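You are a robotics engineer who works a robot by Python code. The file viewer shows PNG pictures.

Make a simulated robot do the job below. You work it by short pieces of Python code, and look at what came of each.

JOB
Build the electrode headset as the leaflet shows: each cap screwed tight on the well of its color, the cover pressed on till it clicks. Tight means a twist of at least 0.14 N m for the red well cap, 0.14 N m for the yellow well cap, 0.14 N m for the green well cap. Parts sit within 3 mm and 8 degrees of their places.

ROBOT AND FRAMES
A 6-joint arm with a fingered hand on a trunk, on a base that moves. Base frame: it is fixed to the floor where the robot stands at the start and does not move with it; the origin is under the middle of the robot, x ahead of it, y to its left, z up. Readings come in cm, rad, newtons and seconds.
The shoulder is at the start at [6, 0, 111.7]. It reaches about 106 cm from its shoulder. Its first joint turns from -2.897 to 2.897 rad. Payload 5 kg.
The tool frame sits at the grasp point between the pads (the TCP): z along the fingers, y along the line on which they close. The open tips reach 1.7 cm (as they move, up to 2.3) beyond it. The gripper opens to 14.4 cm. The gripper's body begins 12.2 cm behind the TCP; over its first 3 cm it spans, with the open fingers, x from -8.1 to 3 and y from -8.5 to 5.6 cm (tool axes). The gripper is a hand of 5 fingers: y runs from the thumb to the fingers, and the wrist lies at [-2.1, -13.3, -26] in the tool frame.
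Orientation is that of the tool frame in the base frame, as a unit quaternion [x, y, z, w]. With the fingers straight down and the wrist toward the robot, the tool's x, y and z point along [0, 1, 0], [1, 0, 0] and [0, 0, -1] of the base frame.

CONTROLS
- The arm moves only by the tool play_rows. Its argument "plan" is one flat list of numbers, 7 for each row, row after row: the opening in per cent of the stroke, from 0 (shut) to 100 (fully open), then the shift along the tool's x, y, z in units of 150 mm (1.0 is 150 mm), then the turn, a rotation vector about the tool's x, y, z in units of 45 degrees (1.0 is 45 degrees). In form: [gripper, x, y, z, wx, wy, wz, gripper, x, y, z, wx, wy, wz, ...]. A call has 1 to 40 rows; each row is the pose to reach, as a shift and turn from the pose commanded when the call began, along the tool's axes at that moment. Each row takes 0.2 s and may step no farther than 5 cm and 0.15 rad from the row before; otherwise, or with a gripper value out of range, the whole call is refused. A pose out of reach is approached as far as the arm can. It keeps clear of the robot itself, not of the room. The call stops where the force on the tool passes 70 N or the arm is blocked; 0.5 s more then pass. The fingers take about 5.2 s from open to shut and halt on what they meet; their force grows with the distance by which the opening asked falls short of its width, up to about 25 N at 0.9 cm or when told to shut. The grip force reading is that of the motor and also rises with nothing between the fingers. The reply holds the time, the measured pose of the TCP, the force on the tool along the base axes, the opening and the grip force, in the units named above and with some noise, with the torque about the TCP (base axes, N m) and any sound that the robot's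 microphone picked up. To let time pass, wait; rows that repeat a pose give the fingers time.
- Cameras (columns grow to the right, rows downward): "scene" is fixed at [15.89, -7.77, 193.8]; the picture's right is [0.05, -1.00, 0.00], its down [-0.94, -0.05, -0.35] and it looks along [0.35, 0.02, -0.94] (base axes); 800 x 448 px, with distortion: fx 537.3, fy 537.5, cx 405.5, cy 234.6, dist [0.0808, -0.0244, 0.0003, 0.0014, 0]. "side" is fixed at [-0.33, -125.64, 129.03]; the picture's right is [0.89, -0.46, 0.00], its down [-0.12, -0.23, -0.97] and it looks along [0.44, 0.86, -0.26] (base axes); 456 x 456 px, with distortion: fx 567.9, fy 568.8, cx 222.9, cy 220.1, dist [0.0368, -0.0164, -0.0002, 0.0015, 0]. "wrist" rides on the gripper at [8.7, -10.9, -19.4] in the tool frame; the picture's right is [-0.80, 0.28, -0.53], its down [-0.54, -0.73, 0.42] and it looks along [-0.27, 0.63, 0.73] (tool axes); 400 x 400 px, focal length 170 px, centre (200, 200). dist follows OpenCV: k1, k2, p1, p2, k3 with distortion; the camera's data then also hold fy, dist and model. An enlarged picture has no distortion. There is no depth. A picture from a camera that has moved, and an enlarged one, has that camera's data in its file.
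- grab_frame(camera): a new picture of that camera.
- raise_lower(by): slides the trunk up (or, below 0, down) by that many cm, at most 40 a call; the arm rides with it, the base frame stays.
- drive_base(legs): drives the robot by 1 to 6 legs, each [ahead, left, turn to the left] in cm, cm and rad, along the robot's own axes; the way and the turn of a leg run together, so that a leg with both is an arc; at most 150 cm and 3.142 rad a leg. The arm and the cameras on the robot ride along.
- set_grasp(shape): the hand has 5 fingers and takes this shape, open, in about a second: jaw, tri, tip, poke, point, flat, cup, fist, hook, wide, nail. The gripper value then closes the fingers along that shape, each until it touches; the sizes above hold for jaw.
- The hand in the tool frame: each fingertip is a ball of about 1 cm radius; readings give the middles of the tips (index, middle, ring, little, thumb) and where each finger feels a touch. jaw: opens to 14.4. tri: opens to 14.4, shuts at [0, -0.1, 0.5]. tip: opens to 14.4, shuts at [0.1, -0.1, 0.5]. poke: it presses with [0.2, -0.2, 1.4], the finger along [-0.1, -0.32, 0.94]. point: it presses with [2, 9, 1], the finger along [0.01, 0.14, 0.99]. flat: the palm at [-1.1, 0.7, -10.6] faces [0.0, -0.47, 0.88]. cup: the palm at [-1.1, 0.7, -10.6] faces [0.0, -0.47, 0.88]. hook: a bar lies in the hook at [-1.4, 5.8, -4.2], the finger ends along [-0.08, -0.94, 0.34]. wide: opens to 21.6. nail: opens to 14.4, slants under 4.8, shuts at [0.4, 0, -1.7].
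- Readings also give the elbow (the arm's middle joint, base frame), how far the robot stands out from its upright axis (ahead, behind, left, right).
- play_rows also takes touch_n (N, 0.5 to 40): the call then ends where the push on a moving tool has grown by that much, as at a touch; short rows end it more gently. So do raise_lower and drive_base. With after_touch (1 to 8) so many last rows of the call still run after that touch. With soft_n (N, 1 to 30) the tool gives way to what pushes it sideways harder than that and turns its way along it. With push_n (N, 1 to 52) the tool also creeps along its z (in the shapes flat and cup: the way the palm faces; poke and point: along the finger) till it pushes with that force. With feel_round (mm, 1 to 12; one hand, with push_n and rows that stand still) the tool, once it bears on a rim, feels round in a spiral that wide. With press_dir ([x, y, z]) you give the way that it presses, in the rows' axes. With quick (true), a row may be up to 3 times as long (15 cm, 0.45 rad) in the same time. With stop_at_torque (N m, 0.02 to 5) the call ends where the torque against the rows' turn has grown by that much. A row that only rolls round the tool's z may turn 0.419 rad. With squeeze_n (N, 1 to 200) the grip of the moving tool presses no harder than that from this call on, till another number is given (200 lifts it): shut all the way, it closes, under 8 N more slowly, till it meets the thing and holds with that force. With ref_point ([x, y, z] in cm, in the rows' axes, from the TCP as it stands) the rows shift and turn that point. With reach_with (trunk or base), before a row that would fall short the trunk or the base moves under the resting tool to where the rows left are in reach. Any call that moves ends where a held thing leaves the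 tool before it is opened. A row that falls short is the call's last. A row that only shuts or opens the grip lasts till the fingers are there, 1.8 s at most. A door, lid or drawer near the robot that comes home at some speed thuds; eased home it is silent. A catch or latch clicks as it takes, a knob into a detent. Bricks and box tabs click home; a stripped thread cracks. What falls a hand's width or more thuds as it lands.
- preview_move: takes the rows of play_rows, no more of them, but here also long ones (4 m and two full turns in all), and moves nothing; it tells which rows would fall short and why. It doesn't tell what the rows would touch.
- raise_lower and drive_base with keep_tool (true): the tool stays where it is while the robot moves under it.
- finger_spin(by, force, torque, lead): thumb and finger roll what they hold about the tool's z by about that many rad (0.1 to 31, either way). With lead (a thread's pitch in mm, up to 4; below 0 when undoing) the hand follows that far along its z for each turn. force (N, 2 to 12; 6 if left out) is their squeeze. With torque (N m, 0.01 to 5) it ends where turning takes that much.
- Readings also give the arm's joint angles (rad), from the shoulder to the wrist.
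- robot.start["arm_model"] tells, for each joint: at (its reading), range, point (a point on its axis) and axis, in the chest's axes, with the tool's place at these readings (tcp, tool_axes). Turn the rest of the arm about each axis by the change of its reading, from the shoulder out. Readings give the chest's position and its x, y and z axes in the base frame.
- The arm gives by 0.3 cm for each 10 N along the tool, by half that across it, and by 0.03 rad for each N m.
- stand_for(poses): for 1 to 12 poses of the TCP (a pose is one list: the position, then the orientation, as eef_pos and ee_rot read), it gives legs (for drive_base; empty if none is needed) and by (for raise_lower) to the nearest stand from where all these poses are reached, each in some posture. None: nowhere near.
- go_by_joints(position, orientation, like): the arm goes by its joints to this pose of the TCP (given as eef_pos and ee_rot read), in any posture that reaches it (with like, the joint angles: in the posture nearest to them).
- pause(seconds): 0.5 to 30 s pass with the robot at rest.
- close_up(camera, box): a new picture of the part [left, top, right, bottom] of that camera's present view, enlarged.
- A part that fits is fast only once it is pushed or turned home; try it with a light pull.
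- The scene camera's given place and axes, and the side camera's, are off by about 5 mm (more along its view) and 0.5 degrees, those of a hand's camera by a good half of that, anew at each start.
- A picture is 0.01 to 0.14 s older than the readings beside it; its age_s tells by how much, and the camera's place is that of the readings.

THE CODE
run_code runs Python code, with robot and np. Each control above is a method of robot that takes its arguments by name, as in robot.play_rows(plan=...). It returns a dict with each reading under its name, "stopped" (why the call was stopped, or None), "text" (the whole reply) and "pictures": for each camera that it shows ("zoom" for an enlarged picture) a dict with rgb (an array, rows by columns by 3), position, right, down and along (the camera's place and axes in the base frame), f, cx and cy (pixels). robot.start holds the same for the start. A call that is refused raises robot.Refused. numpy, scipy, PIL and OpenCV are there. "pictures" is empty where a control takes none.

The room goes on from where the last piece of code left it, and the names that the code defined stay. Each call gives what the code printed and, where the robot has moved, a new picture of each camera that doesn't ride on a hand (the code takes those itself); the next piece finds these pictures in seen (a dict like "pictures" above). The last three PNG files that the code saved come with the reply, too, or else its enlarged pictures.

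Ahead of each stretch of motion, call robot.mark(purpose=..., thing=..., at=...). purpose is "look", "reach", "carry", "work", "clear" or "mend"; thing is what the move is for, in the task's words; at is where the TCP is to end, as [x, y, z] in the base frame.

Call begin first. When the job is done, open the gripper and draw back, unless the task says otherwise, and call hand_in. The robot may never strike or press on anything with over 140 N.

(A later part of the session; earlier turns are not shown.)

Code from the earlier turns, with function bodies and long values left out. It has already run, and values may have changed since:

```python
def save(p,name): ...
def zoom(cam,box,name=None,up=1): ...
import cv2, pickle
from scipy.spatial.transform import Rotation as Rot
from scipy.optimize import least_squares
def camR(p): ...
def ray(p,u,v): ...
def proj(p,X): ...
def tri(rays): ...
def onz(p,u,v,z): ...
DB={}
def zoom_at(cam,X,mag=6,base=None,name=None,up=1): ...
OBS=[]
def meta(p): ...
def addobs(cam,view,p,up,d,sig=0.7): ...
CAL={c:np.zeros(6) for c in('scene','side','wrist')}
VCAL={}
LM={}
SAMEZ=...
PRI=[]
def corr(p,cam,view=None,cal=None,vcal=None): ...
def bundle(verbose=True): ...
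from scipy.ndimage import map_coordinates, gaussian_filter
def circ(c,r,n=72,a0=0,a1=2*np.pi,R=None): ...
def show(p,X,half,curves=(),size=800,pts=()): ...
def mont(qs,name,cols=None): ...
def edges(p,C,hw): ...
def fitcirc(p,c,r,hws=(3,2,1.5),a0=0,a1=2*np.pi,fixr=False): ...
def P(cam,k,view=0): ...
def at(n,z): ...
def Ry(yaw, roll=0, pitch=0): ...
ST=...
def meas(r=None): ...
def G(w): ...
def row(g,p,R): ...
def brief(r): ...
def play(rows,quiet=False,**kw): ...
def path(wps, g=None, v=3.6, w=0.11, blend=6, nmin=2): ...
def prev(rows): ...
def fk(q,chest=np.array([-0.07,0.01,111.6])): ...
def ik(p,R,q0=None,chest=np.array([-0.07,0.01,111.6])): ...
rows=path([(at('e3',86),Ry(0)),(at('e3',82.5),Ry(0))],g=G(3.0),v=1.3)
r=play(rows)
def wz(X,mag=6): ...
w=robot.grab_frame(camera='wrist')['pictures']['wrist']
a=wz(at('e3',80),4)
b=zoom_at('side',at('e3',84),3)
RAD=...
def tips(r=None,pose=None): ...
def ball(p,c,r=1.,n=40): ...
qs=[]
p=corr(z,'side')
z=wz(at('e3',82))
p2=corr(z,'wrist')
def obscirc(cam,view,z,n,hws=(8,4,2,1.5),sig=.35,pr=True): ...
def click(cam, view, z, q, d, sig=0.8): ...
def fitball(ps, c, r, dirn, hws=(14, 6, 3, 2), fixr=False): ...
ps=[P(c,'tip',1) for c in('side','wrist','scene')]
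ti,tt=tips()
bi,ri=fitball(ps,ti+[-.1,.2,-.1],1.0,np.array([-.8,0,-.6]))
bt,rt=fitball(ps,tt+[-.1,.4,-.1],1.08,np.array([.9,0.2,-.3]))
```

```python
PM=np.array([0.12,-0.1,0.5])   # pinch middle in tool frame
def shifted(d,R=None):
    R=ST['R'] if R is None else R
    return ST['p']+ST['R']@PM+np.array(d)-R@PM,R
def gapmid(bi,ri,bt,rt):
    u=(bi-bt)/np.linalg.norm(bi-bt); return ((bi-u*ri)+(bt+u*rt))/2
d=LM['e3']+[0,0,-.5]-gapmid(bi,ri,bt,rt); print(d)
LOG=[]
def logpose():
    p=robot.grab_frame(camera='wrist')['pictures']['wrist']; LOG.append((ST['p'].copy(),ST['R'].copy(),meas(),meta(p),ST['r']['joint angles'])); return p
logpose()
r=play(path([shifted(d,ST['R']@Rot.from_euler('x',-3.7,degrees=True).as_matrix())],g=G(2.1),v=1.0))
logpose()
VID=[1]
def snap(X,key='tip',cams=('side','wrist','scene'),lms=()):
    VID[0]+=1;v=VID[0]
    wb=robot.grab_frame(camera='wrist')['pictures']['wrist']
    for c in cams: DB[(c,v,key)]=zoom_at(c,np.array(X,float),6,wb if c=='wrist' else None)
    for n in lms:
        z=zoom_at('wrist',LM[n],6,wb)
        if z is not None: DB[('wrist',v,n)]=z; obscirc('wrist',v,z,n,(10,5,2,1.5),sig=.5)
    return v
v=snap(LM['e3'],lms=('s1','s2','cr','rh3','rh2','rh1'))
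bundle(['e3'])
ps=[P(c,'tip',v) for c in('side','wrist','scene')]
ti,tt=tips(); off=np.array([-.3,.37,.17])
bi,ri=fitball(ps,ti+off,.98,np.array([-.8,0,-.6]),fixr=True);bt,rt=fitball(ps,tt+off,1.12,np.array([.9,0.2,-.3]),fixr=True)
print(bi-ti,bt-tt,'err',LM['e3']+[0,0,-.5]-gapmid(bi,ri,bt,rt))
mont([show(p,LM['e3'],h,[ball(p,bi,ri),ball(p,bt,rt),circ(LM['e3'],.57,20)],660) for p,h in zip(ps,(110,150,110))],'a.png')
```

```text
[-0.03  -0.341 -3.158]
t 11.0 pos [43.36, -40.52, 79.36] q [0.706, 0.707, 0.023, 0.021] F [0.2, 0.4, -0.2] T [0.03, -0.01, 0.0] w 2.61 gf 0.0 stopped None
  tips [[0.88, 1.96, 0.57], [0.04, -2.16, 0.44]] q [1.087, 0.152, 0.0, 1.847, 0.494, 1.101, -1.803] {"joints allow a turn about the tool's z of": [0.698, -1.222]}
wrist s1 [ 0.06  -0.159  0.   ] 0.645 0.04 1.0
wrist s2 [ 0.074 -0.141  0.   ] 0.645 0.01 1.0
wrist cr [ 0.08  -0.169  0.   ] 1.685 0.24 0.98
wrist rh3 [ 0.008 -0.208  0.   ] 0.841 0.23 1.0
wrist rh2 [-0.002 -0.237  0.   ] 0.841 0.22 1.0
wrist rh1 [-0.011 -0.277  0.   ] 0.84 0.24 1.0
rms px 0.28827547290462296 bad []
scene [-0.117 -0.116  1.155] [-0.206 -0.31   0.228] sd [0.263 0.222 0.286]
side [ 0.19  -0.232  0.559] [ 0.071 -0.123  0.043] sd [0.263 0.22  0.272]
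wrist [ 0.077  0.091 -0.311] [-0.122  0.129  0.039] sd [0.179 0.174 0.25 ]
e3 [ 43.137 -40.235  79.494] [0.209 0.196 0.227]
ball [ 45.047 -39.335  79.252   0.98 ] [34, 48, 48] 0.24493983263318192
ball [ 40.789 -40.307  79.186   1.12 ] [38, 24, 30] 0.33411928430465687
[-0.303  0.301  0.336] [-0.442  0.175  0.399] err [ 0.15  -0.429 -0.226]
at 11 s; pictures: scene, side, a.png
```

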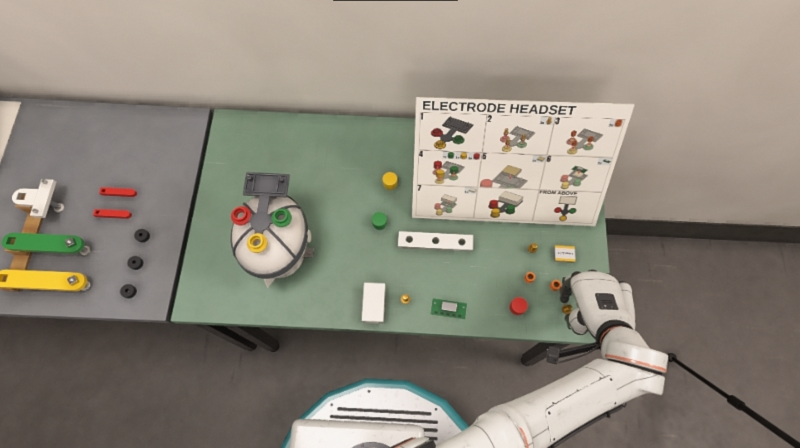

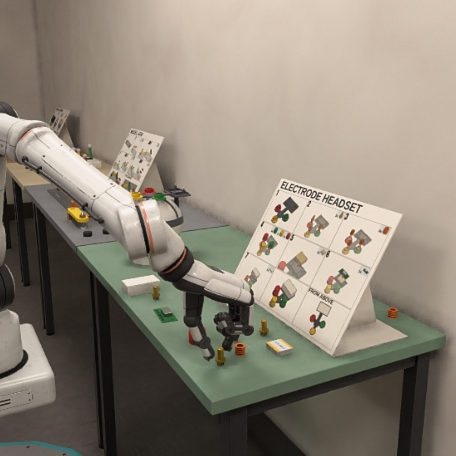

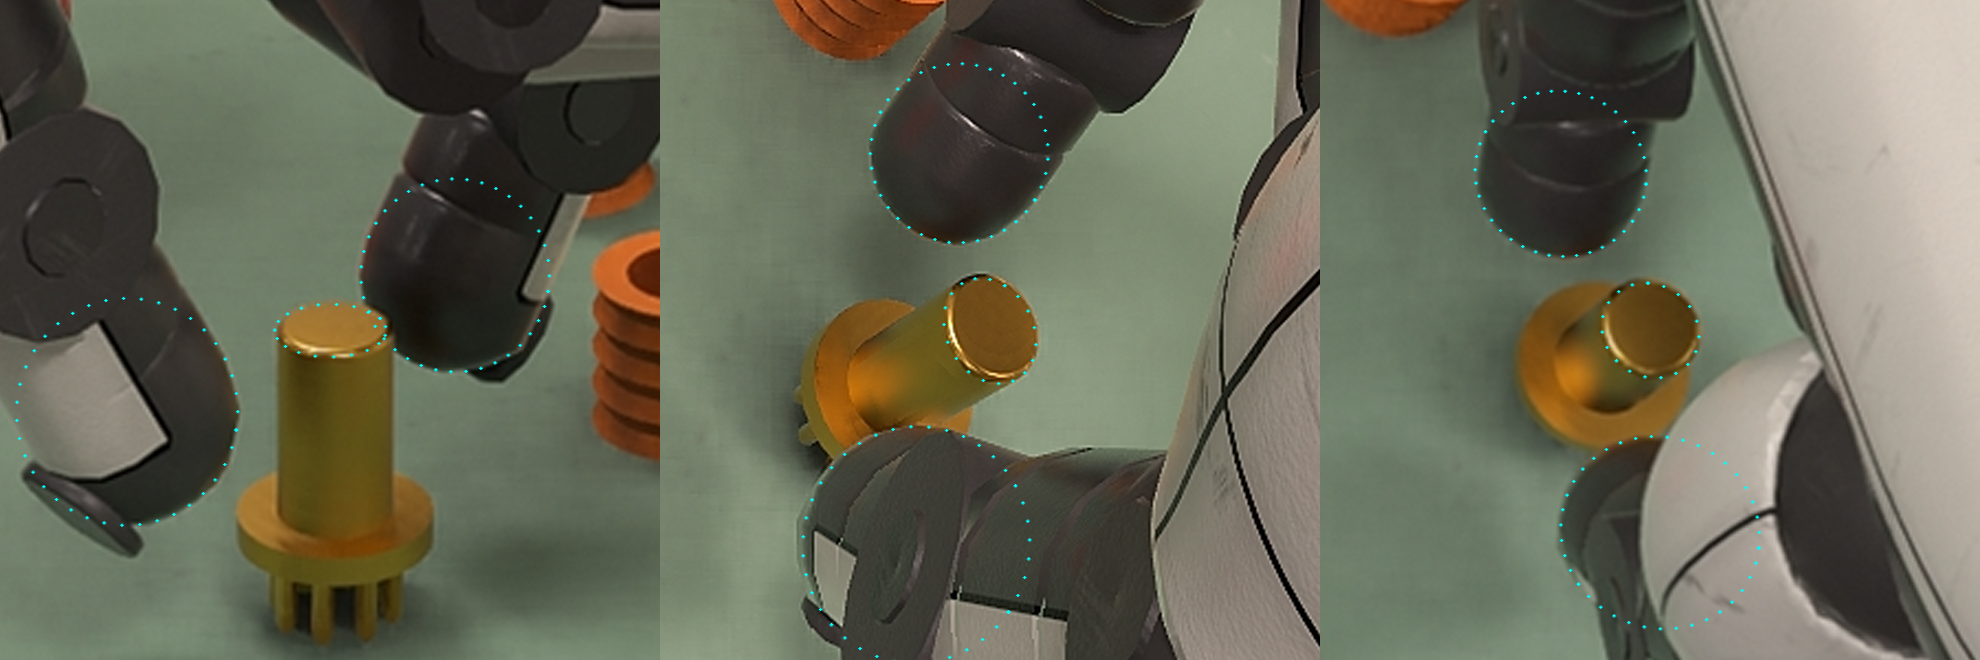

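```python
print(r['text'])
a=wz(LM['e3']+[3,0,4],3.5); b=zoom_at('side',LM['e3']+[1,0,4],5); c=zoom_at('scene',LM['e3']+[2,0,4],6)
mont([cv2.resize(x,(660,660),interpolation=cv2.INTER_CUBIC) for x in (a['rgb'],b['rgb'],c['rgb'][:,176:624])],'a.png')
```

```text
clock: 11.0
eef_pos: [43.36, -40.52, 79.36]
ee_rot: [0.706, 0.707, 0.023, 0.021]
ft_force: [0.2, 0.4, -0.2]
wrist_torque: [0.03, -0.01, 0.0]
grip_width: 2.61
gripper_force: 0.0
shape: tip
fingertips: [[0.88, 1.96, 0.57], [-1.99, -0.41, -6.75], [-3.54, -1.04, -7.81], [-5.19, -1.06, -8.74], [0.04, -2.16, 0.44]]
joint angles: [1.087, 0.152, 0.0, 1.847, 0.494, 1.101, -1.803]
elbow: [10.41, -8.16, 118.11]
joints allow a turn about the tool's z of: [0.698, -1.222]
trunk travel left (down, up): [-24.6, 34.4]
robot x, y, heading: [-0.26, -0.21, 0.002]
stands out: [49.1, 31.9, 31.9, 49.4]
chest position: [0.03, -0.03, 83.72]
chest axes: [[1.0, 0.0, -0.0003], [0.0, 1.0, 0.0007], [0.0003, -0.0007, 1.0]]
at 11 s; pictures: a.png
```

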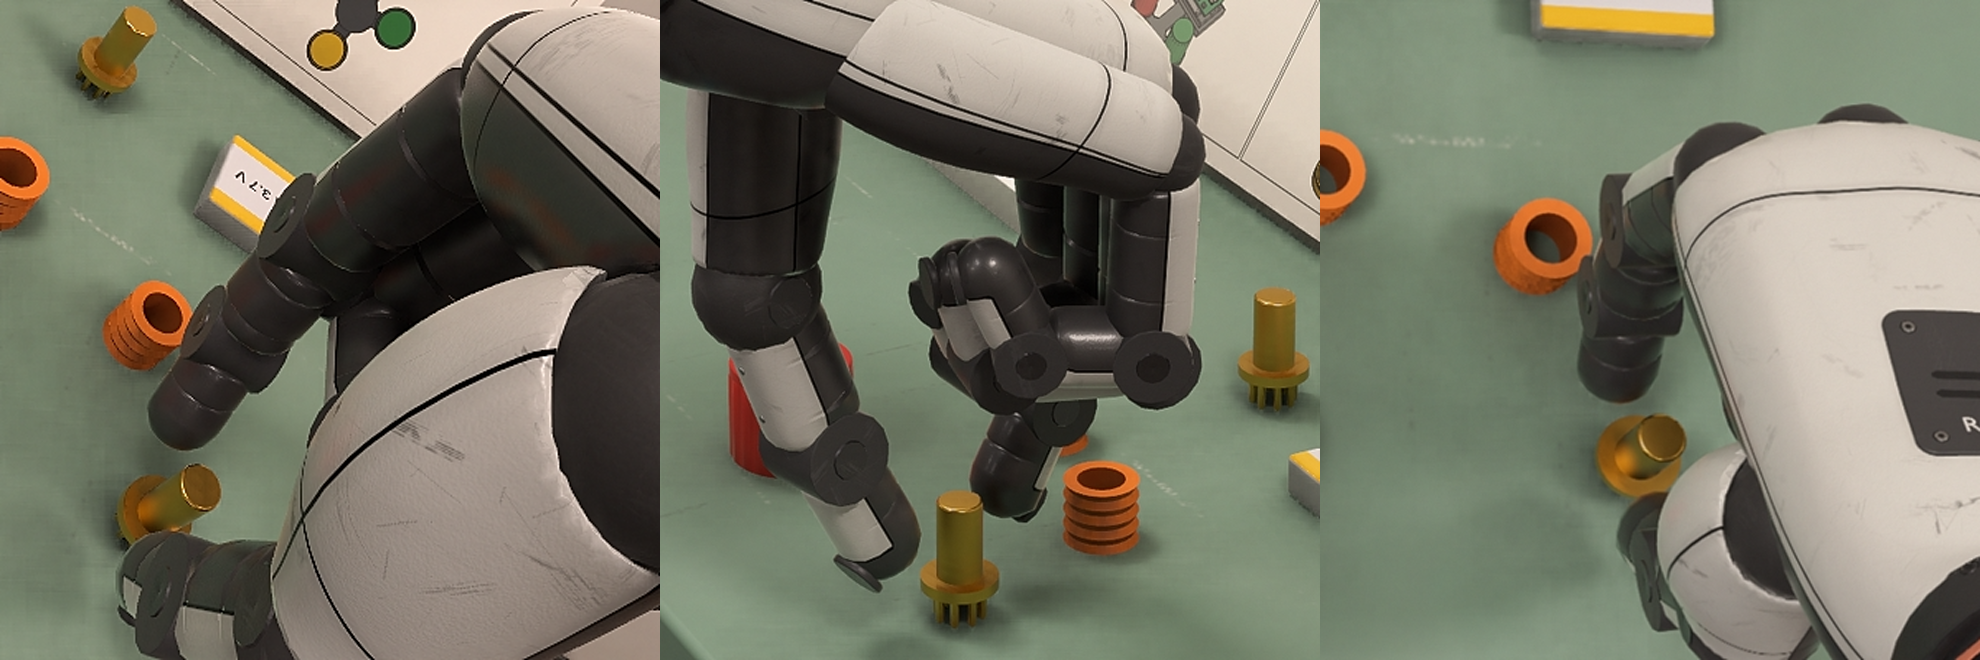

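```python
OFF=np.array([-.37,.25,.35])
def lookballs(X,lms=(),name='a.png',extra=(),hs=(110,150,110),cams=('side','wrist','scene')):
    global bi,bt,ps,OFF
    logpose()
    v=snap(X,lms=lms)
    if lms: bundle(False)
    ps=[P(c,'tip',v) for c in('side','wrist','scene')]
    pf=[P(c,'tip',v) for c in cams]
    ti,tt=tips();R=ST['R']
    bi,_=fitball(pf,ti+OFF,.98,R@np.array([0,-.8,.6]),fixr=True);bt,_=fitball(pf,tt+OFF,1.12,R@np.array([.2,.9,.3]),fixr=True)
    print('off',bi-ti,bt-tt)
    mont([show(p,X,h,[ball(p,bi,.98),ball(p,bt,1.12)]+list(extra),660) for p,h in zip(ps,hs)],name)
    return gapmid(bi,.98,bt,1.12)
r=play(path([shifted([.15,-.43,-.23])],g=G(1.6),v=1.0,nmin=3))
m=lookballs(LM['e3'],('s1','s2','cr','rh3','rh1')); print('err',LM['e3']+[0,0,-.5]-m)
```

```text
t 12.1 pos [43.34, -40.99, 79.16] q [0.707, 0.707, 0.021, 0.02] F [0.1, 0.3, 0.3] T [-0.02, 0.0, 0.06] w 2.3 gf 0.1 stopped None
  tips [[0.6, 1.91, 0.51], [-0.03, -1.7, 0.42]] q [1.089, 0.166, 0.0, 1.834, 0.496, 1.101, -1.806] {"joints allow a turn about the tool's z of": [0.698, -1.222]}
wrist s1 [ 0.046 -0.013  0.   ] 0.646 0.02 1.0
wrist s2 [ 0.056 -0.003  0.   ] 0.646 0.02 1.0
wrist cr [ 0.06  -0.017  0.   ] 1.69 0.24 0.99
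wrist rh3 [ 0.01  -0.049  0.   ] 0.844 0.01 1.0
wrist rh1 [ 0.001 -0.094  0.   ] 0.845 0.23 1.0
rms px 0.2839696915242994 bad []
scene [-0.113 -0.134  1.055] [-0.187 -0.324  0.237] sd [0.264 0.221 0.284]
side [ 0.19  -0.267  0.49 ] [ 0.073 -0.109  0.033] sd [0.262 0.221 0.266]
wrist [ 0.084  0.078 -0.353] [-0.097  0.139  0.061] sd [0.18  0.173 0.252]
ball [ 45.28  -40.028  78.987   0.948] [38, 47, 48] 0.273474354333491
ball [ 41.254 -40.662  78.946   1.12 ] [28, 13, 33] 0.2962021357940565
off [0.004 0.361 0.225] [-0.414  0.358  0.304]
err [-0.166  0.104  0.043]
at 12 s; pictures: scene, side, a.png
```

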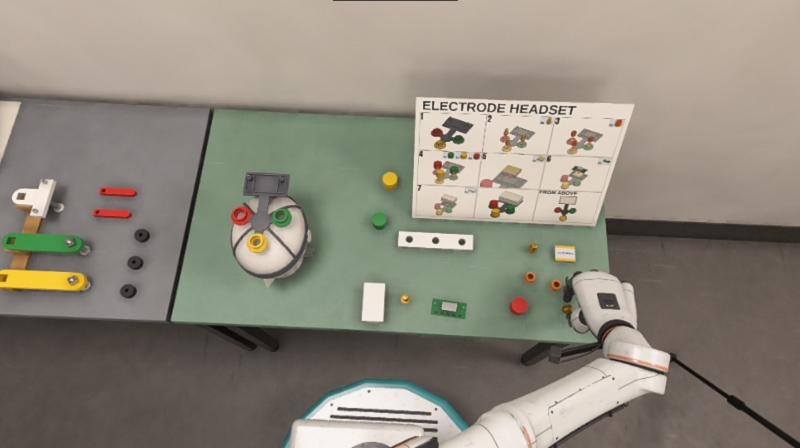

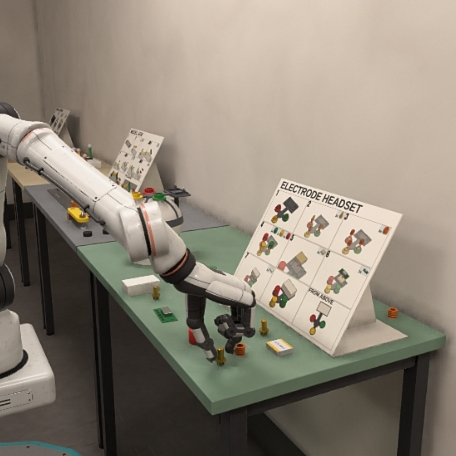

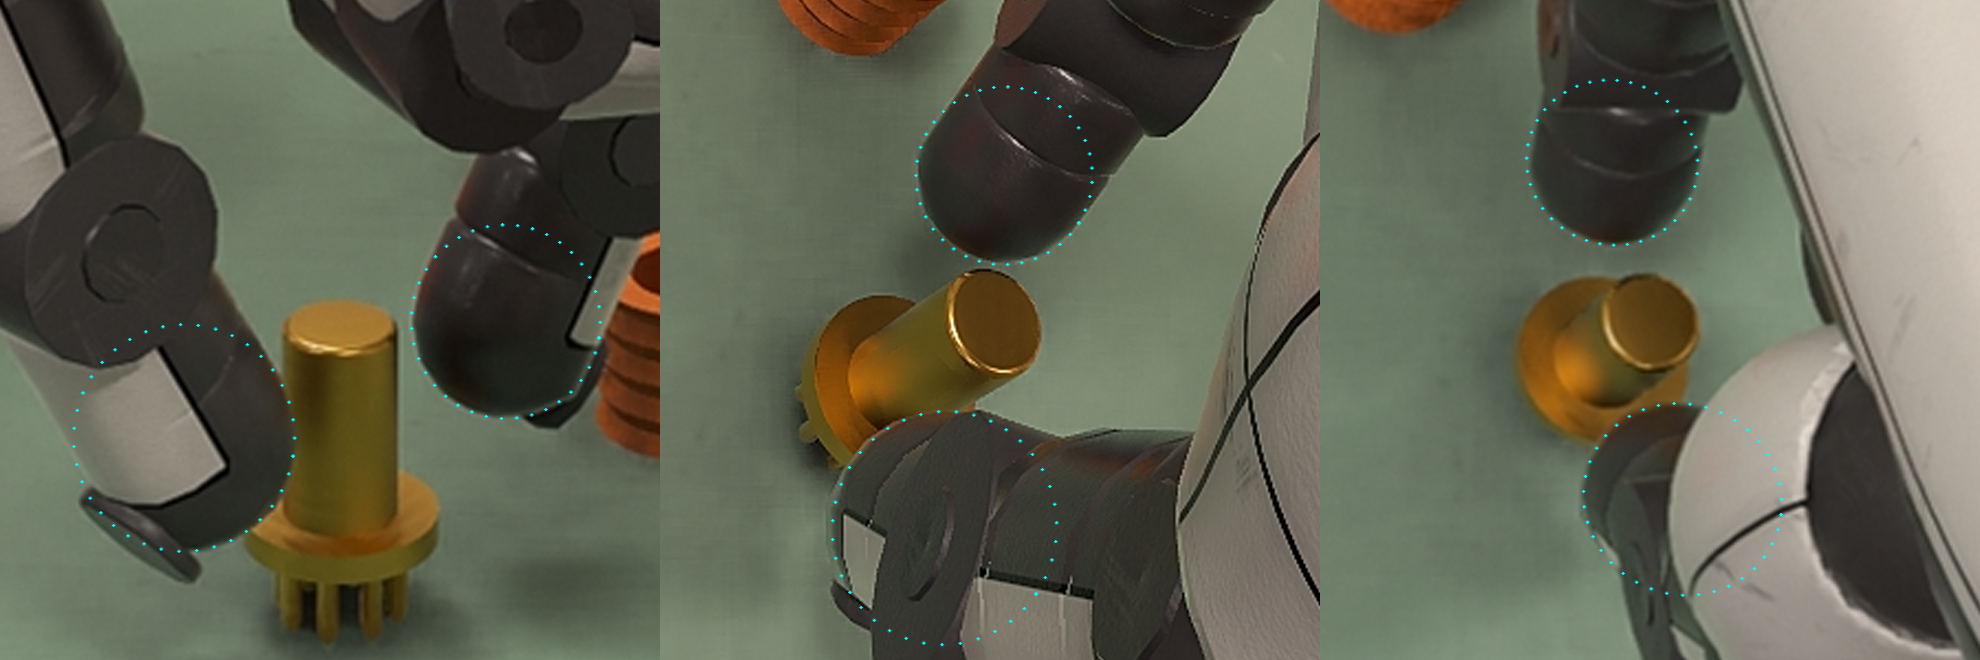

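```python
print(r['fingertips'])
for i in range(3):
    r=robot.pause(seconds=0.5); ST['r']=r; print(r['clock'],r['eef_pos'],r['grip_width'],r['gripper_force'],r['fingertips']); print(robot.grab_frame(camera='wrist')['pictures']['wrist']['position'])
print(r['text'])
m=lookballs(LM['e3']); print('err',LM['e3']+[0,0,-.5]-m)
```

```text
[[0.6, 1.91, 0.51], [-1.67, -0.48, -6.8], [-3.6, -0.99, -7.93], [-5.2, -1.14, -8.78], [-0.03, -1.7, 0.42]]
12.7 [43.34, -40.98, 79.16] 1.45 0.1 [[0.3, 1.9, 0.56], [-1.42, -0.63, -6.71], [-3.43, -1.02, -7.95], [-5.2, -1.21, -8.85], [-0.03, -1.98, 0.51]]
[ 31.44 -32.14  97.88]
13.2 [43.34, -40.98, 79.16] 1.35 0.0 [[0.3, 1.86, 0.55], [-1.37, -0.49, -6.68], [-3.43, -1.02, -7.95], [-5.2, -1.21, -8.85], [-0.03, -1.98, 0.51]]
[ 31.44 -32.14  97.88]
13.7 [43.34, -40.98, 79.16] 1.34 0.1 [[0.3, 1.86, 0.55], [-1.37, -0.49, -6.68], [-3.43, -1.02, -7.95], [-5.2, -1.21, -8.85], [-0.03, -1.98, 0.51]]
[ 31.44 -32.14  97.88]
clock: 13.7
eef_pos: [43.34, -40.98, 79.16]
ee_rot: [0.707, 0.707, 0.021, 0.021]
ft_force: [-0.3, 0.1, 0.5]
mean force: [0.09, -0.25, 0.06]
wrist_torque: [0.0, -0.04, -0.01]
grip_width: 1.34
gripper_force: 0.1
shape: tip
fingertips: [[0.3, 1.86, 0.55], [-1.37, -0.49, -6.68], [-3.43, -1.02, -7.95], [-5.2, -1.21, -8.85], [-0.03, -1.98, 0.51]]
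joint angles: [1.089, 0.166, 0.0, 1.836, 0.496, 1.101, -1.806]
elbow: [10.36, -8.64, 118.18]
trunk travel left (down, up): [-24.6, 34.4]
robot x, y, heading: [-0.26, -0.21, 0.002]
stands out: [49.1, 31.9, 31.9, 49.9]
chest position: [0.03, -0.03, 83.72]
chest axes: [[1.0, 0.0, -0.0003], [0.0, 1.0, 0.0007], [0.0003, -0.0007, 1.0]]
ball [ 44.988 -40.351  78.942   0.98 ] [33, 35, 46] 0.4335722961234557
ball [ 41.202 -40.628  78.881   1.12 ] [36, 12, 31] 0.2540435253655086
off [-0.241  0.329  0.22 ] [-0.192  0.382  0.347]
err [0.005 0.254 0.098]
at 14 s; pictures: scene, side, a.png
```

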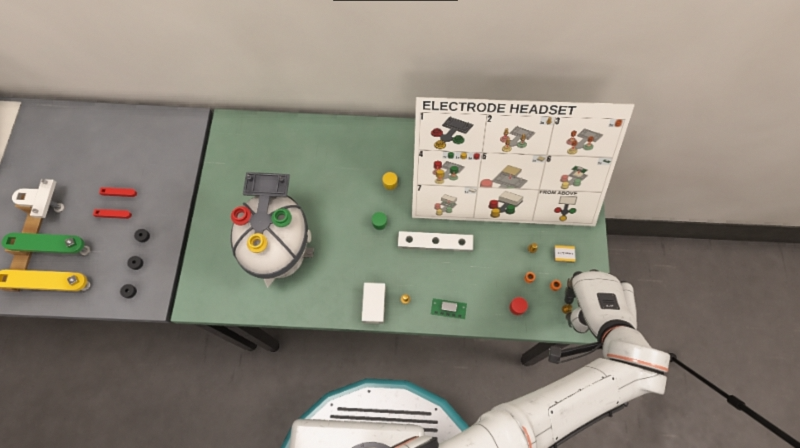

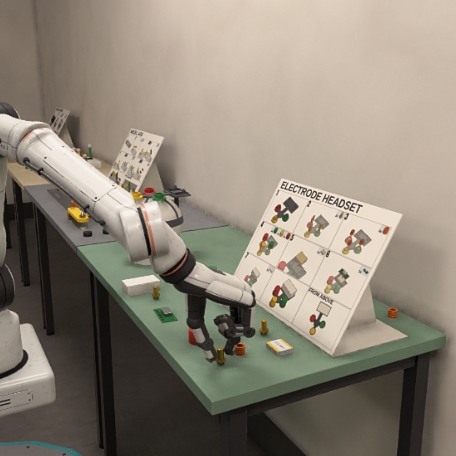

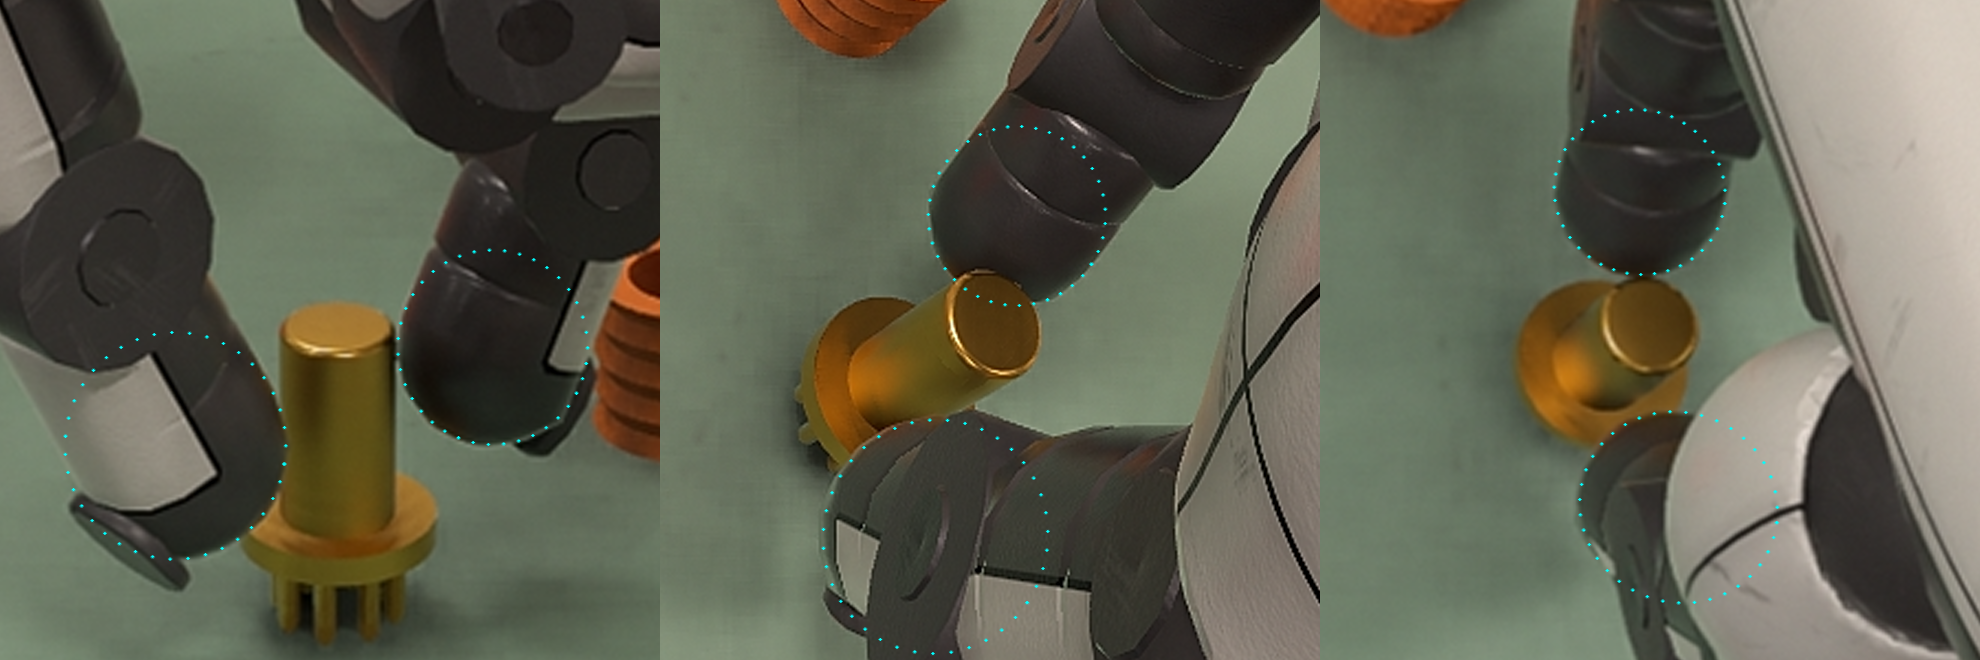

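```python
OFF=np.array([-.25,.35,.27])
rows=path([shifted([0,.22,.07])],v=1.0,nmin=2)
p_,R_=rows[-1][1:]
rows+=[(0,p_,R_)]*3
r=play(rows,squeeze_n=5); print(r['text'])
m=lookballs(LM['e3'],extra=[circ(LM['e3'],.57,20)]); print('err',LM['e3']+[0,0,-.5]-m)
```

```text
t 15.6 pos [43.44, -40.79, 79.2] q [0.707, 0.707, 0.021, 0.021] F [-0.5, 0.7, -0.2] T [0.0, -0.03, -0.03] w 0.62 gf 5.1 stopped None
  tips [[0.09, 1.38, 0.53], [-0.06, -1.42, 0.43]] q [1.087, 0.162, 0.0, 1.84, 0.496, 1.1, -1.805] {'mean force': [-0.04, -0.25, -0.19], 'touch': [[0.1, 0.56, 0.55], None, None, None, [0.13, -0.49, 0.52]], "joints allow a turn about the tool's z of": [0.698, -1.222]}
clock: 15.6
eef_pos: [43.44, -40.79, 79.2]
ee_rot: [0.707, 0.707, 0.021, 0.021]
ft_force: [-0.5, 0.7, -0.2]
mean force: [-0.04, -0.25, -0.19]
wrist_torque: [0.0, -0.03, -0.03]
grip_width: 0.62
gripper_force: 5.1
shape: tip
fingertips: [[0.09, 1.38, 0.53], [-1.2, -0.5, -7.72], [-3.44, -0.87, -8.97], [-5.24, -0.82, -9.71], [-0.06, -1.42, 0.43]]
touch: [[0.1, 0.56, 0.55], -, -, -, [0.13, -0.49, 0.52]]
joint angles: [1.087, 0.162, 0.0, 1.84, 0.496, 1.1, -1.805]
elbow: [10.5, -8.74, 117.82]
joints allow a turn about the tool's z of: [0.698, -1.222]
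trunk travel left (down, up): [-24.6, 34.4]
robot x, y, heading: [-0.26, -0.21, 0.002]
stands out: [48.7, 31.9, 31.9, 49.7]
chest position: [0.03, -0.03, 83.72]
chest axes: [[1.0, 0.0, -0.0003], [0.0, 1.0, 0.0007], [0.0003, -0.0007, 1.0]]
ball [ 44.754 -40.396  78.785   0.98 ] [27, 29, 34] 0.5437307046905673
ball [ 41.766 -40.483  78.991   1.12 ] [27, 18, 28] 0.4684112747568274
off [-0.095  0.304  0.032] [-0.282  0.367  0.304]
err [-0.159  0.208  0.127]
at 16 s; pictures: scene, side, a.png
```

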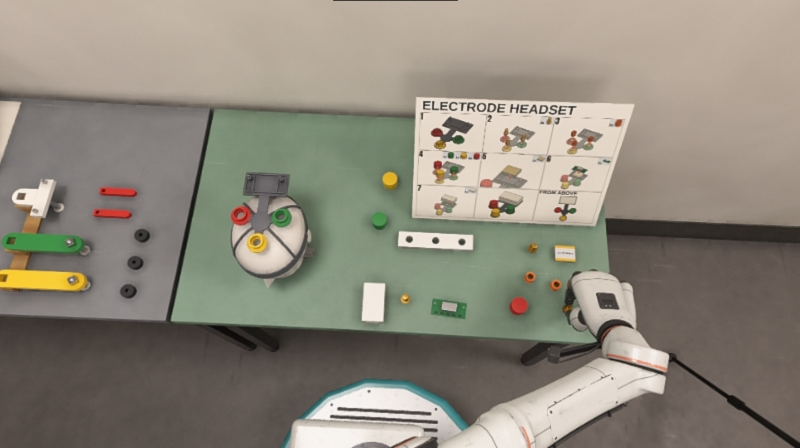

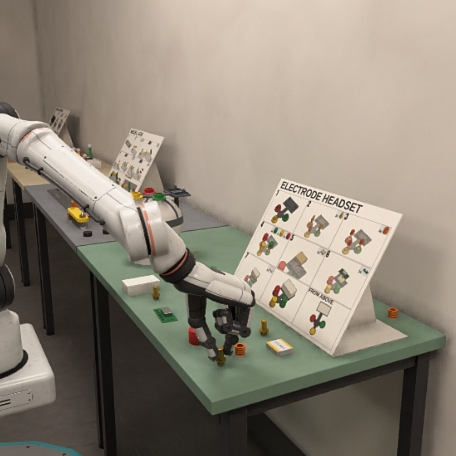

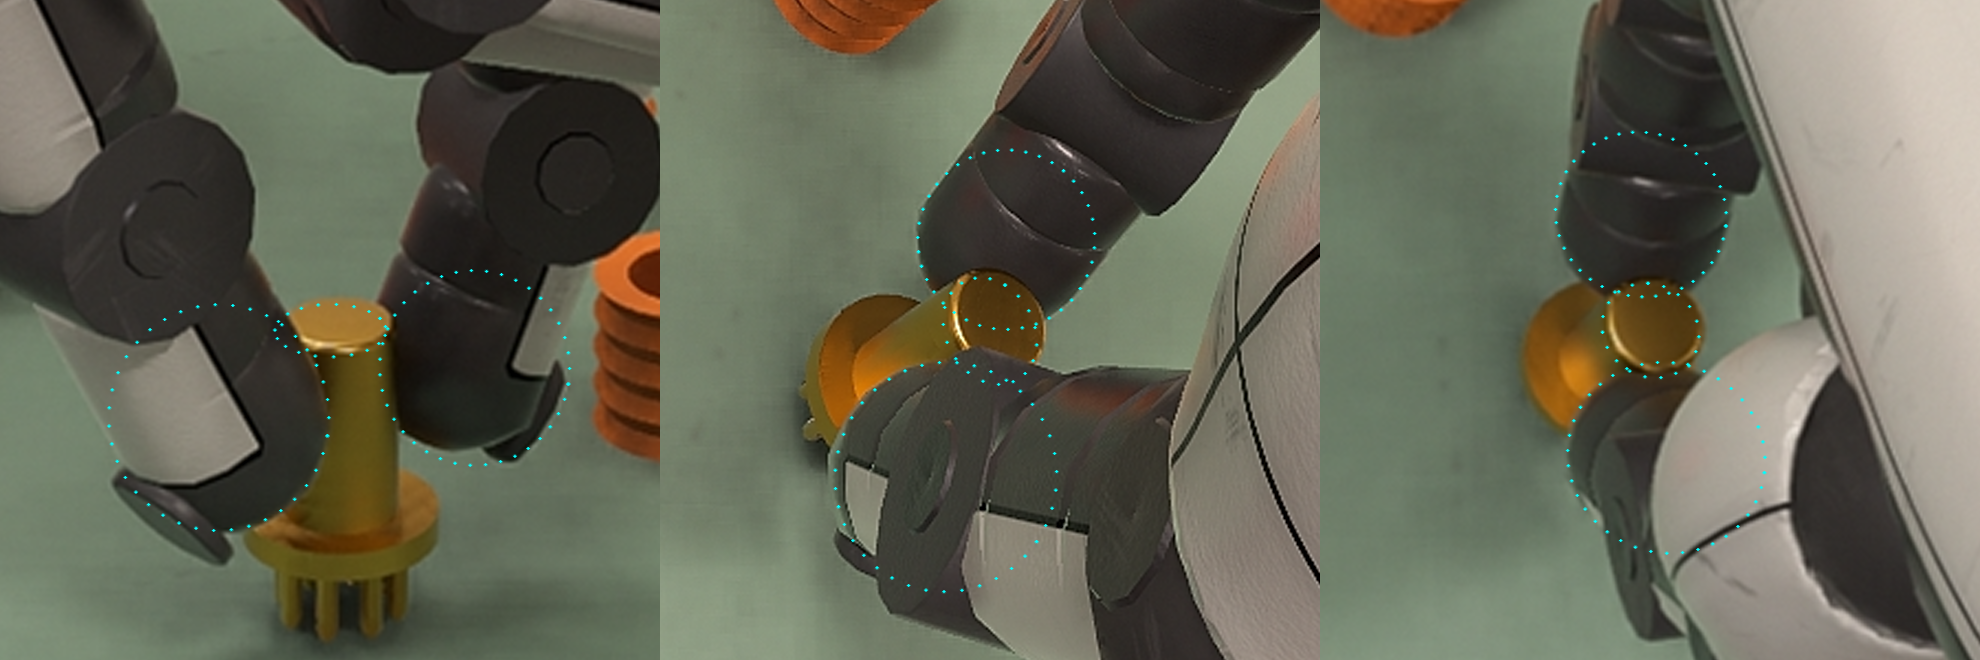

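```python
HE=3.25
d=LM['wr']+[0,0,HE+0.6]-LM['e3']; tgt=ST['p']+d; R=ST['R']; print(tgt)
robot.mark(purpose='carry',thing='electrode',at=list(tgt-[0,0,2.2]))
GR=dict(e=(ST['p']-LM['e3'],R.copy()))
rows=path([(ST['p']+[0,0,10],R),([50,2,106],R),(np.r_[tgt[:2],106],R),(tgt,R)],v=3.6,blend=8); print(len(rows))
r=play(rows+[rows[-1]])
def ecurves(top,R=np.eye(3)):
    a=R[:,2]; return [circ(top,.57,24,R=R),circ(top-2.05*a,1.025,40,R=R),circ(top-2.35*a,1.025,40,R=R)]
logpose(); v=snap(LM['wr']+[0,0,1.5],lms=('wr','wy','wg'))
ps=[P(c,'tip',v) for c in('side','wrist','scene')]
mont([show(p,LM['wr']+[0,0,1.8],h,ecurves(LM['wr']+[0,0,HE+.6])+[circ(LM[n],1.07,40) for n in('wr','wy','wg')],660) for p,h in zip(ps,(80,190,130))],'a.png')
```

```text
[54.752 26.699 99.716]
28
t 22.3 pos [54.84, 26.55, 99.58] q [0.707, 0.707, 0.022, 0.021] F [-0.3, -0.2, -0.6] T [0.02, -0.01, 0.01] w 0.6 gf 5.0 stopped None
  tips [[0.12, 1.37, 0.55], [0.01, -1.42, 0.5]] q [-0.625, -0.086, 0.0, 1.614, -0.792, 1.237, 0.396] {'touch': [[0.09, 0.5, 0.57], None, None, None, [0.04, -0.56, 0.4]], "joints allow a turn about the tool's z of": [1.396, -2.269]}
wrist wr [0.127 0.177 0.   ] 1.07 0.19 0.71
wrist wy [0.088 0.144 0.   ] 1.072 0.03 1.0
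wrist wg [0.033 0.172 0.   ] 1.291 0.38 0.33
at 22 s; pictures: scene, side, a.png
```

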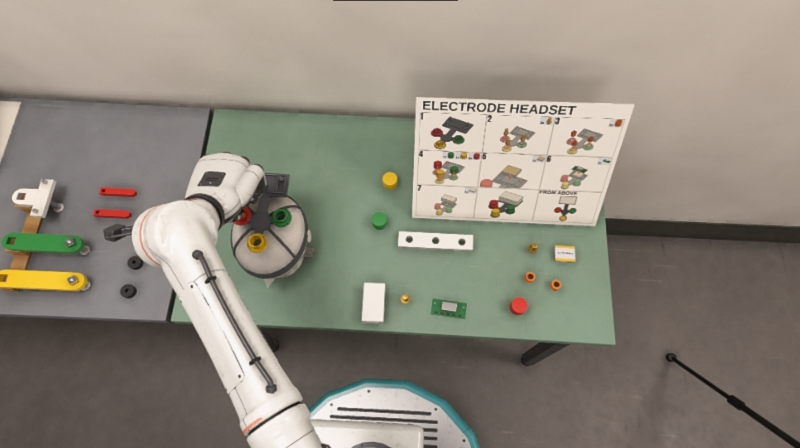

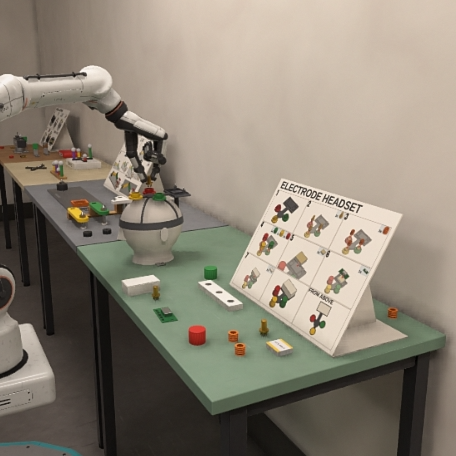

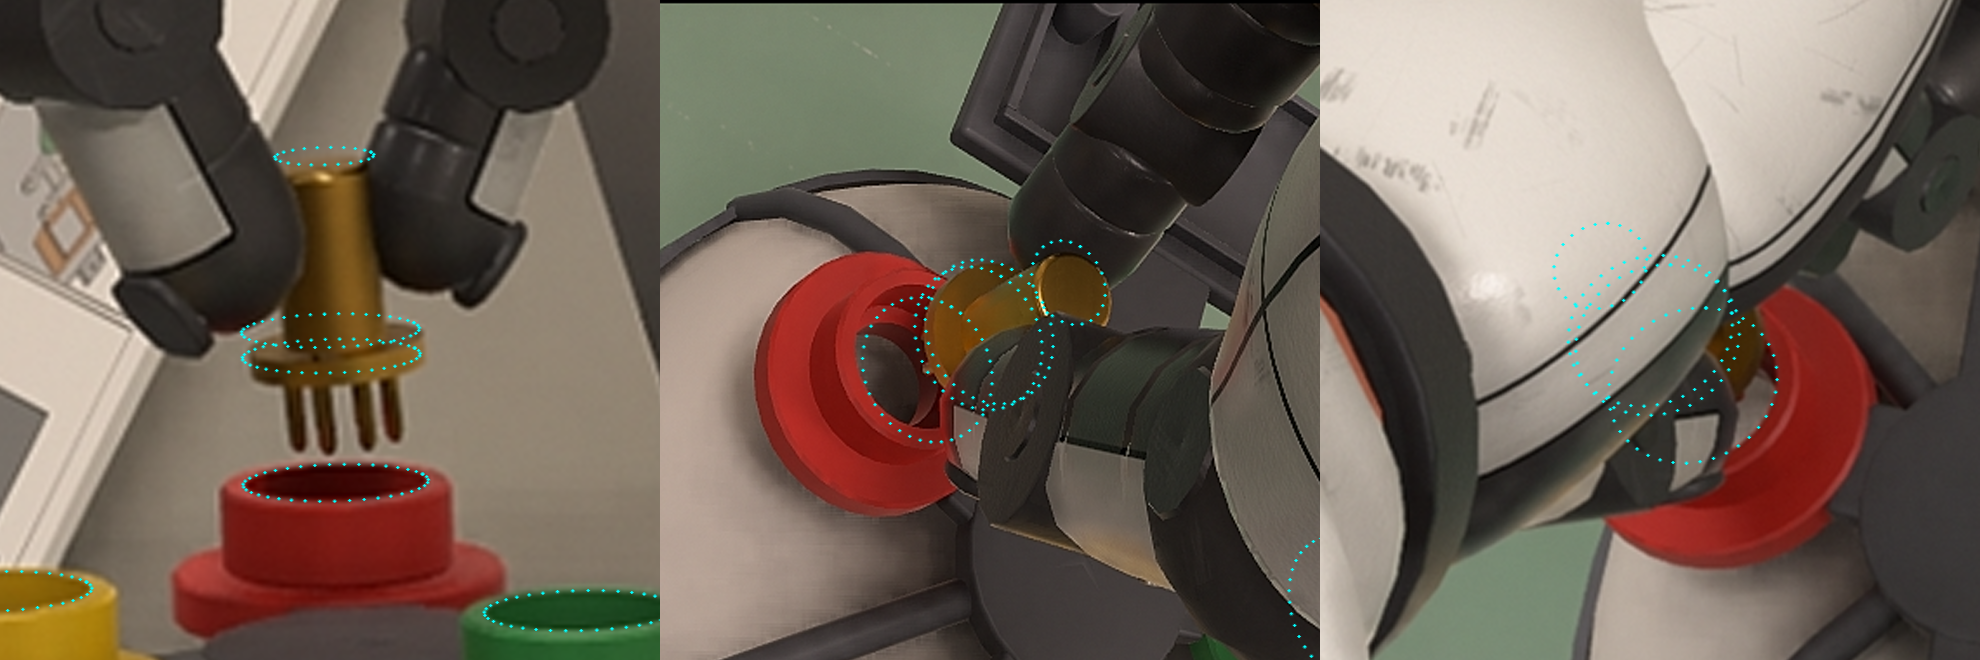

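```python
import inspect
DIST=[('rh1','rh3',12.0,.005),('wr','wg',8.0,.01),('pinH','pinL',6.4,.01)]
def bundle(verbose=True):
    names=sorted({o['n'] for o in OBS}); views=sorted({o['view'] for o in OBS if o['cam']=='wrist'},key=str)
    cams=list(CAL)
    x0=np.concatenate([CAL[c] for c in cams]+[VCAL.get(v,np.zeros(6)) for v in views]+[LM[n] for n in names])
    Rs=[]
    for o in OBS:
        U,_,Vt=np.linalg.svd(camR(o['p'])); Rs.append(U@Vt)
    Rs=np.array(Rs); Ps=np.array([o['p']['position'] for o in OBS]); F=np.array([o['p']['f'] for o in OBS]); UV=np.array([o['uv']-[o['p']['cx'],o['p']['cy']] for o in OBS]); SG=np.array([o['sig'] for o in OBS])
    ci=np.array([cams.index(o['cam']) for o in OBS]); vi=np.array([views.index(o['view'])+1 if o['cam']=='wrist' else 0 for o in OBS]); ni=np.array([names.index(o['n']) for o in OBS])
    nv=len(views)
    def res(x):
        C=x[:18].reshape(3,6);V=np.vstack([np.zeros(6),x[18:18+6*nv].reshape(nv,6)]);L=x[18+6*nv:].reshape(-1,3)
        c=C[ci]+V[vi]
        q=np.einsum('nji,nj->ni',Rs,L[ni]-Ps)-c[:,:3]
        q=Rot.from_rotvec(c[:,3:]).inv().apply(q)
        r=[((F[:,None]*q[:,:2]/q[:,2:]-UV)/SG[:,None]).ravel()]
        r.append((C/np.array([[.35,.35,.6,.006,.006,.006]]*2+[[.2,.2,.3,.0035,.0035,.0035]])).ravel())
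        r.append((V[1:]/np.array([.1]*3+[.0025]*3)).ravel())
        for g in SAMEZ:
            g=[names.index(n) for n in g if n in names]
            if len(g)>1: r.append((L[g,2]-L[g,2].mean())/0.01)
        r.append(np.array([(L[names.index(n),a]-v)/s for n,a,v,s in PRI if n in names]))
        r.append(np.array([(np.linalg.norm(L[names.index(a)]-L[names.index(b)])-d)/s for a,b,d,s in DIST]))
        return np.concatenate(r)
    s=least_squares(res,x0,x_scale='jac',loss='soft_l1',f_scale=2.); x=s.x
    for i,c in enumerate(cams): CAL[c]=x[6*i:6*i+6]
    for i,v in enumerate(views): VCAL[v]=x[18+6*i:24+6*i]
    L=x[18+6*nv:].reshape(-1,3)
    for i,n in enumerate(names): LM[n]=L[i]
    r=res(x)[:2*len(OBS)].reshape(-1,2)*SG[:,None]
    print('rms px',np.sqrt((r**2).mean()),'bad',[(OBS[i]['cam'],OBS[i]['view'],OBS[i]['n'],r[i].round(1).tolist()) for i in range(len(OBS)) if np.linalg.norm(r[i])>3*SG[i]])
    if verbose:
        for c in cams: print(c,CAL[c][:3],np.degrees(CAL[c][3:]))
        for v in views: print(v,VCAL[v][:3],np.degrees(VCAL[v][3:]))
        for n in names:
            if verbose is True or n in verbose: print(n,LM[n])
bundle(['e1','e2','e3','wr','wy','wg','s1','s2','pinH','pinL'])
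def tiltR(a): return Rot.from_rotvec([a[0],a[1],0]).as_matrix()
# solids of revolution: list of (ztop,zbot,r) cylinders below the origin, plus extra circles (z,r)
ELEC=dict(cyl=[(-.04,-2.05,.6),(-2.05,-2.35,1.025)],circ=[],col='gold')
SPR=dict(cyl=[(0,-1.75,1.025)],circ=[(0,.648)],col='orange')
def colmask(rgb,col):
    h=cv2.cvtColor(cv2.GaussianBlur(rgb,(0,0),.7),cv2.COLOR_RGB2HSV).astype(float);H,S,V=h[...,0]*2,h[...,1]/255,h[...,2]
    return {'gold':(H>22)&(H<62)&(S>.5)&(V>35),'orange':(H>10)&(H<32)&(S>.55)&(V>35),'red':((H<12)|(H>345))&(S>.5)&(V>35),'yellow':(H>32)&(H<58)&(S>.55)&(V>40),'green':(H>95)&(H<160)&(S>.4)&(V>25),'any':V>=0,'white':(S<.25)&(V>110)}[col].astype(float)
def revcurves(M,p,x):
    R=tiltR(x[3:5]);c=x[:3];cam=R.T@(p['position']-c);out=[]
    for z0,z1,r in M['cyl']:
        out+=[circ([0,0,z0],r,60),circ([0,0,z1],r,60)]
        a=np.arctan2(cam[1],cam[0]);b=np.arccos(min(1,r/np.hypot(cam[0],cam[1])))
        for s in(1,-1):
            zz=np.linspace(z0,z1,max(3,int(abs(z1-z0)*10)));out.append(np.c_[0*zz+r*np.cos(a+s*b),0*zz+r*np.sin(a+s*b),zz])
    out+=[circ([0,0,z],r,60) for z,r in M['circ']]
    return [o@R.T+c for o in out],out,cam
def revvis(M,loc,cam):
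    res=[]
    for C in loc:
        d=cam-C;d/=np.linalg.norm(d,axis=1)[:,None];Q=C[:,None]+d[:,None]*np.linspace(.05,5,100)[None,:,None]
        rr=np.hypot(Q[...,0],Q[...,1]);hid=np.zeros(len(C),bool)
        for z0,z1,r in M['cyl']: hid|=((rr<r-.012)&(Q[...,2]<z0-.005)&(Q[...,2]>z1+.005)).any(1)
        res.append(~hid)
    return res
def fitrev(ps,M,x0,hws=(.3,.15,.08,.05),tsig=.2,col=None,zmin=None):
    x=np.array(x0,float);ms=[colmask(p['rgb'],col or M['col']) for p in ps]
    for hw in hws:
        E=[]
        for p,m in zip(ps,ms):
            Cs,loc,cam=revcurves(M,p,x);vis=revvis(M,loc,cam);h=max(1.5,hw*p['f']/np.linalg.norm(cam));Ep=[]
            for C,vv in zip(Cs,vis):
                e,nrm,ok=edges(p,C,h)
                a=map_coordinates(m,(e+2*nrm)[:,::-1].T,order=1);b=map_coordinates(m,(e-2*nrm)[:,::-1].T,order=1)
                if zmin is not None: ok=ok&(C[:,2]>zmin)
                Ep.append((e,nrm,ok&vv&(np.maximum(a,b)>.6)))
            E.append([np.concatenate(k) for k in zip(*Ep)])
        f=lambda x:np.concatenate([((proj(p,np.vstack(revcurves(M,p,x)[0]))-e)*nrm).sum(1)[ok] for p,(e,nrm,ok) in zip(ps,E)]+[(x[3:]-x0[3:])/tsig,(x[:3]-x0[:3])*.5])
        x=least_squares(f,x,loss='cauchy',f_scale=max(.4,hw*8)).x
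    print('rev',x[:3],'tilt',np.degrees(x[3:]),[int(k[2].sum()) for k in E],round(np.median(abs(f(x))),2))
    return x
def revshow(M,p,x):
    Cs,loc,cam=revcurves(M,p,x);return [C[v][::2] for C,v in zip(Cs,revvis(M,loc,cam)) if v.sum()>0]
ps=[P(c,'tip',v) for c in('side','wrist')]
x=fitrev(ps,ELEC,np.r_[LM['wr']+[0,-.1,HE+.45],0,-.03]); print(x[:3]-2.35*tiltR(x[3:])[:,2]-LM['wr'])
mont([show(p,LM['wr']+[0,0,1.8],h,revshow(ELEC,p,x)+[circ(LM[n],1.07,40) for n in('wr','wy','wg')],800) for p,h in zip(ps,(60,120))],'a.png')
```

```text
rms px 0.2800307861329785 bad []
scene [-0.071 -0.143  0.784] [-0.173 -0.412  0.254]
side [ 0.213 -0.139  0.163] [ 0.084 -0.1    0.043]
wrist [-0.009  0.111 -0.275] [-0.082  0.1    0.074]
0 [ 0.058  0.004 -0.114] [-0.046  0.047  0.02 ]
1 [ 0.053 -0.003  0.127] [ 0.022  0.059 -0.059]
2 [-0.064 -0.019 -0.02 ] [-0.014 -0.02   0.035]
3 [-0.011  0.041 -0.03 ] [-0.003 -0.002  0.03 ]
6 [-0.038  0.005  0.013] [-0.    -0.033  0.009]
e1 [43.71  -5.307 79.297]
e2 [ 56.838 -33.374  79.297]
e3 [ 43.217 -40.215  79.297]
pinH [62.474 26.707 96.968]
pinL [62.474 20.306 96.968]
s1 [ 50.053 -32.601  77.746]
s2 [ 48.551 -38.168  77.745]
wg [54.668 19.544 96.052]
wr [54.691 27.542 96.053]
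wy [49.186 23.566 96.052]
rev [54.477 27.201 99.84 ] tilt [-0.336 -3.681] [125, 105] 0.19
[-0.063 -0.355  1.442]
at 22 s; pictures: a.png
```

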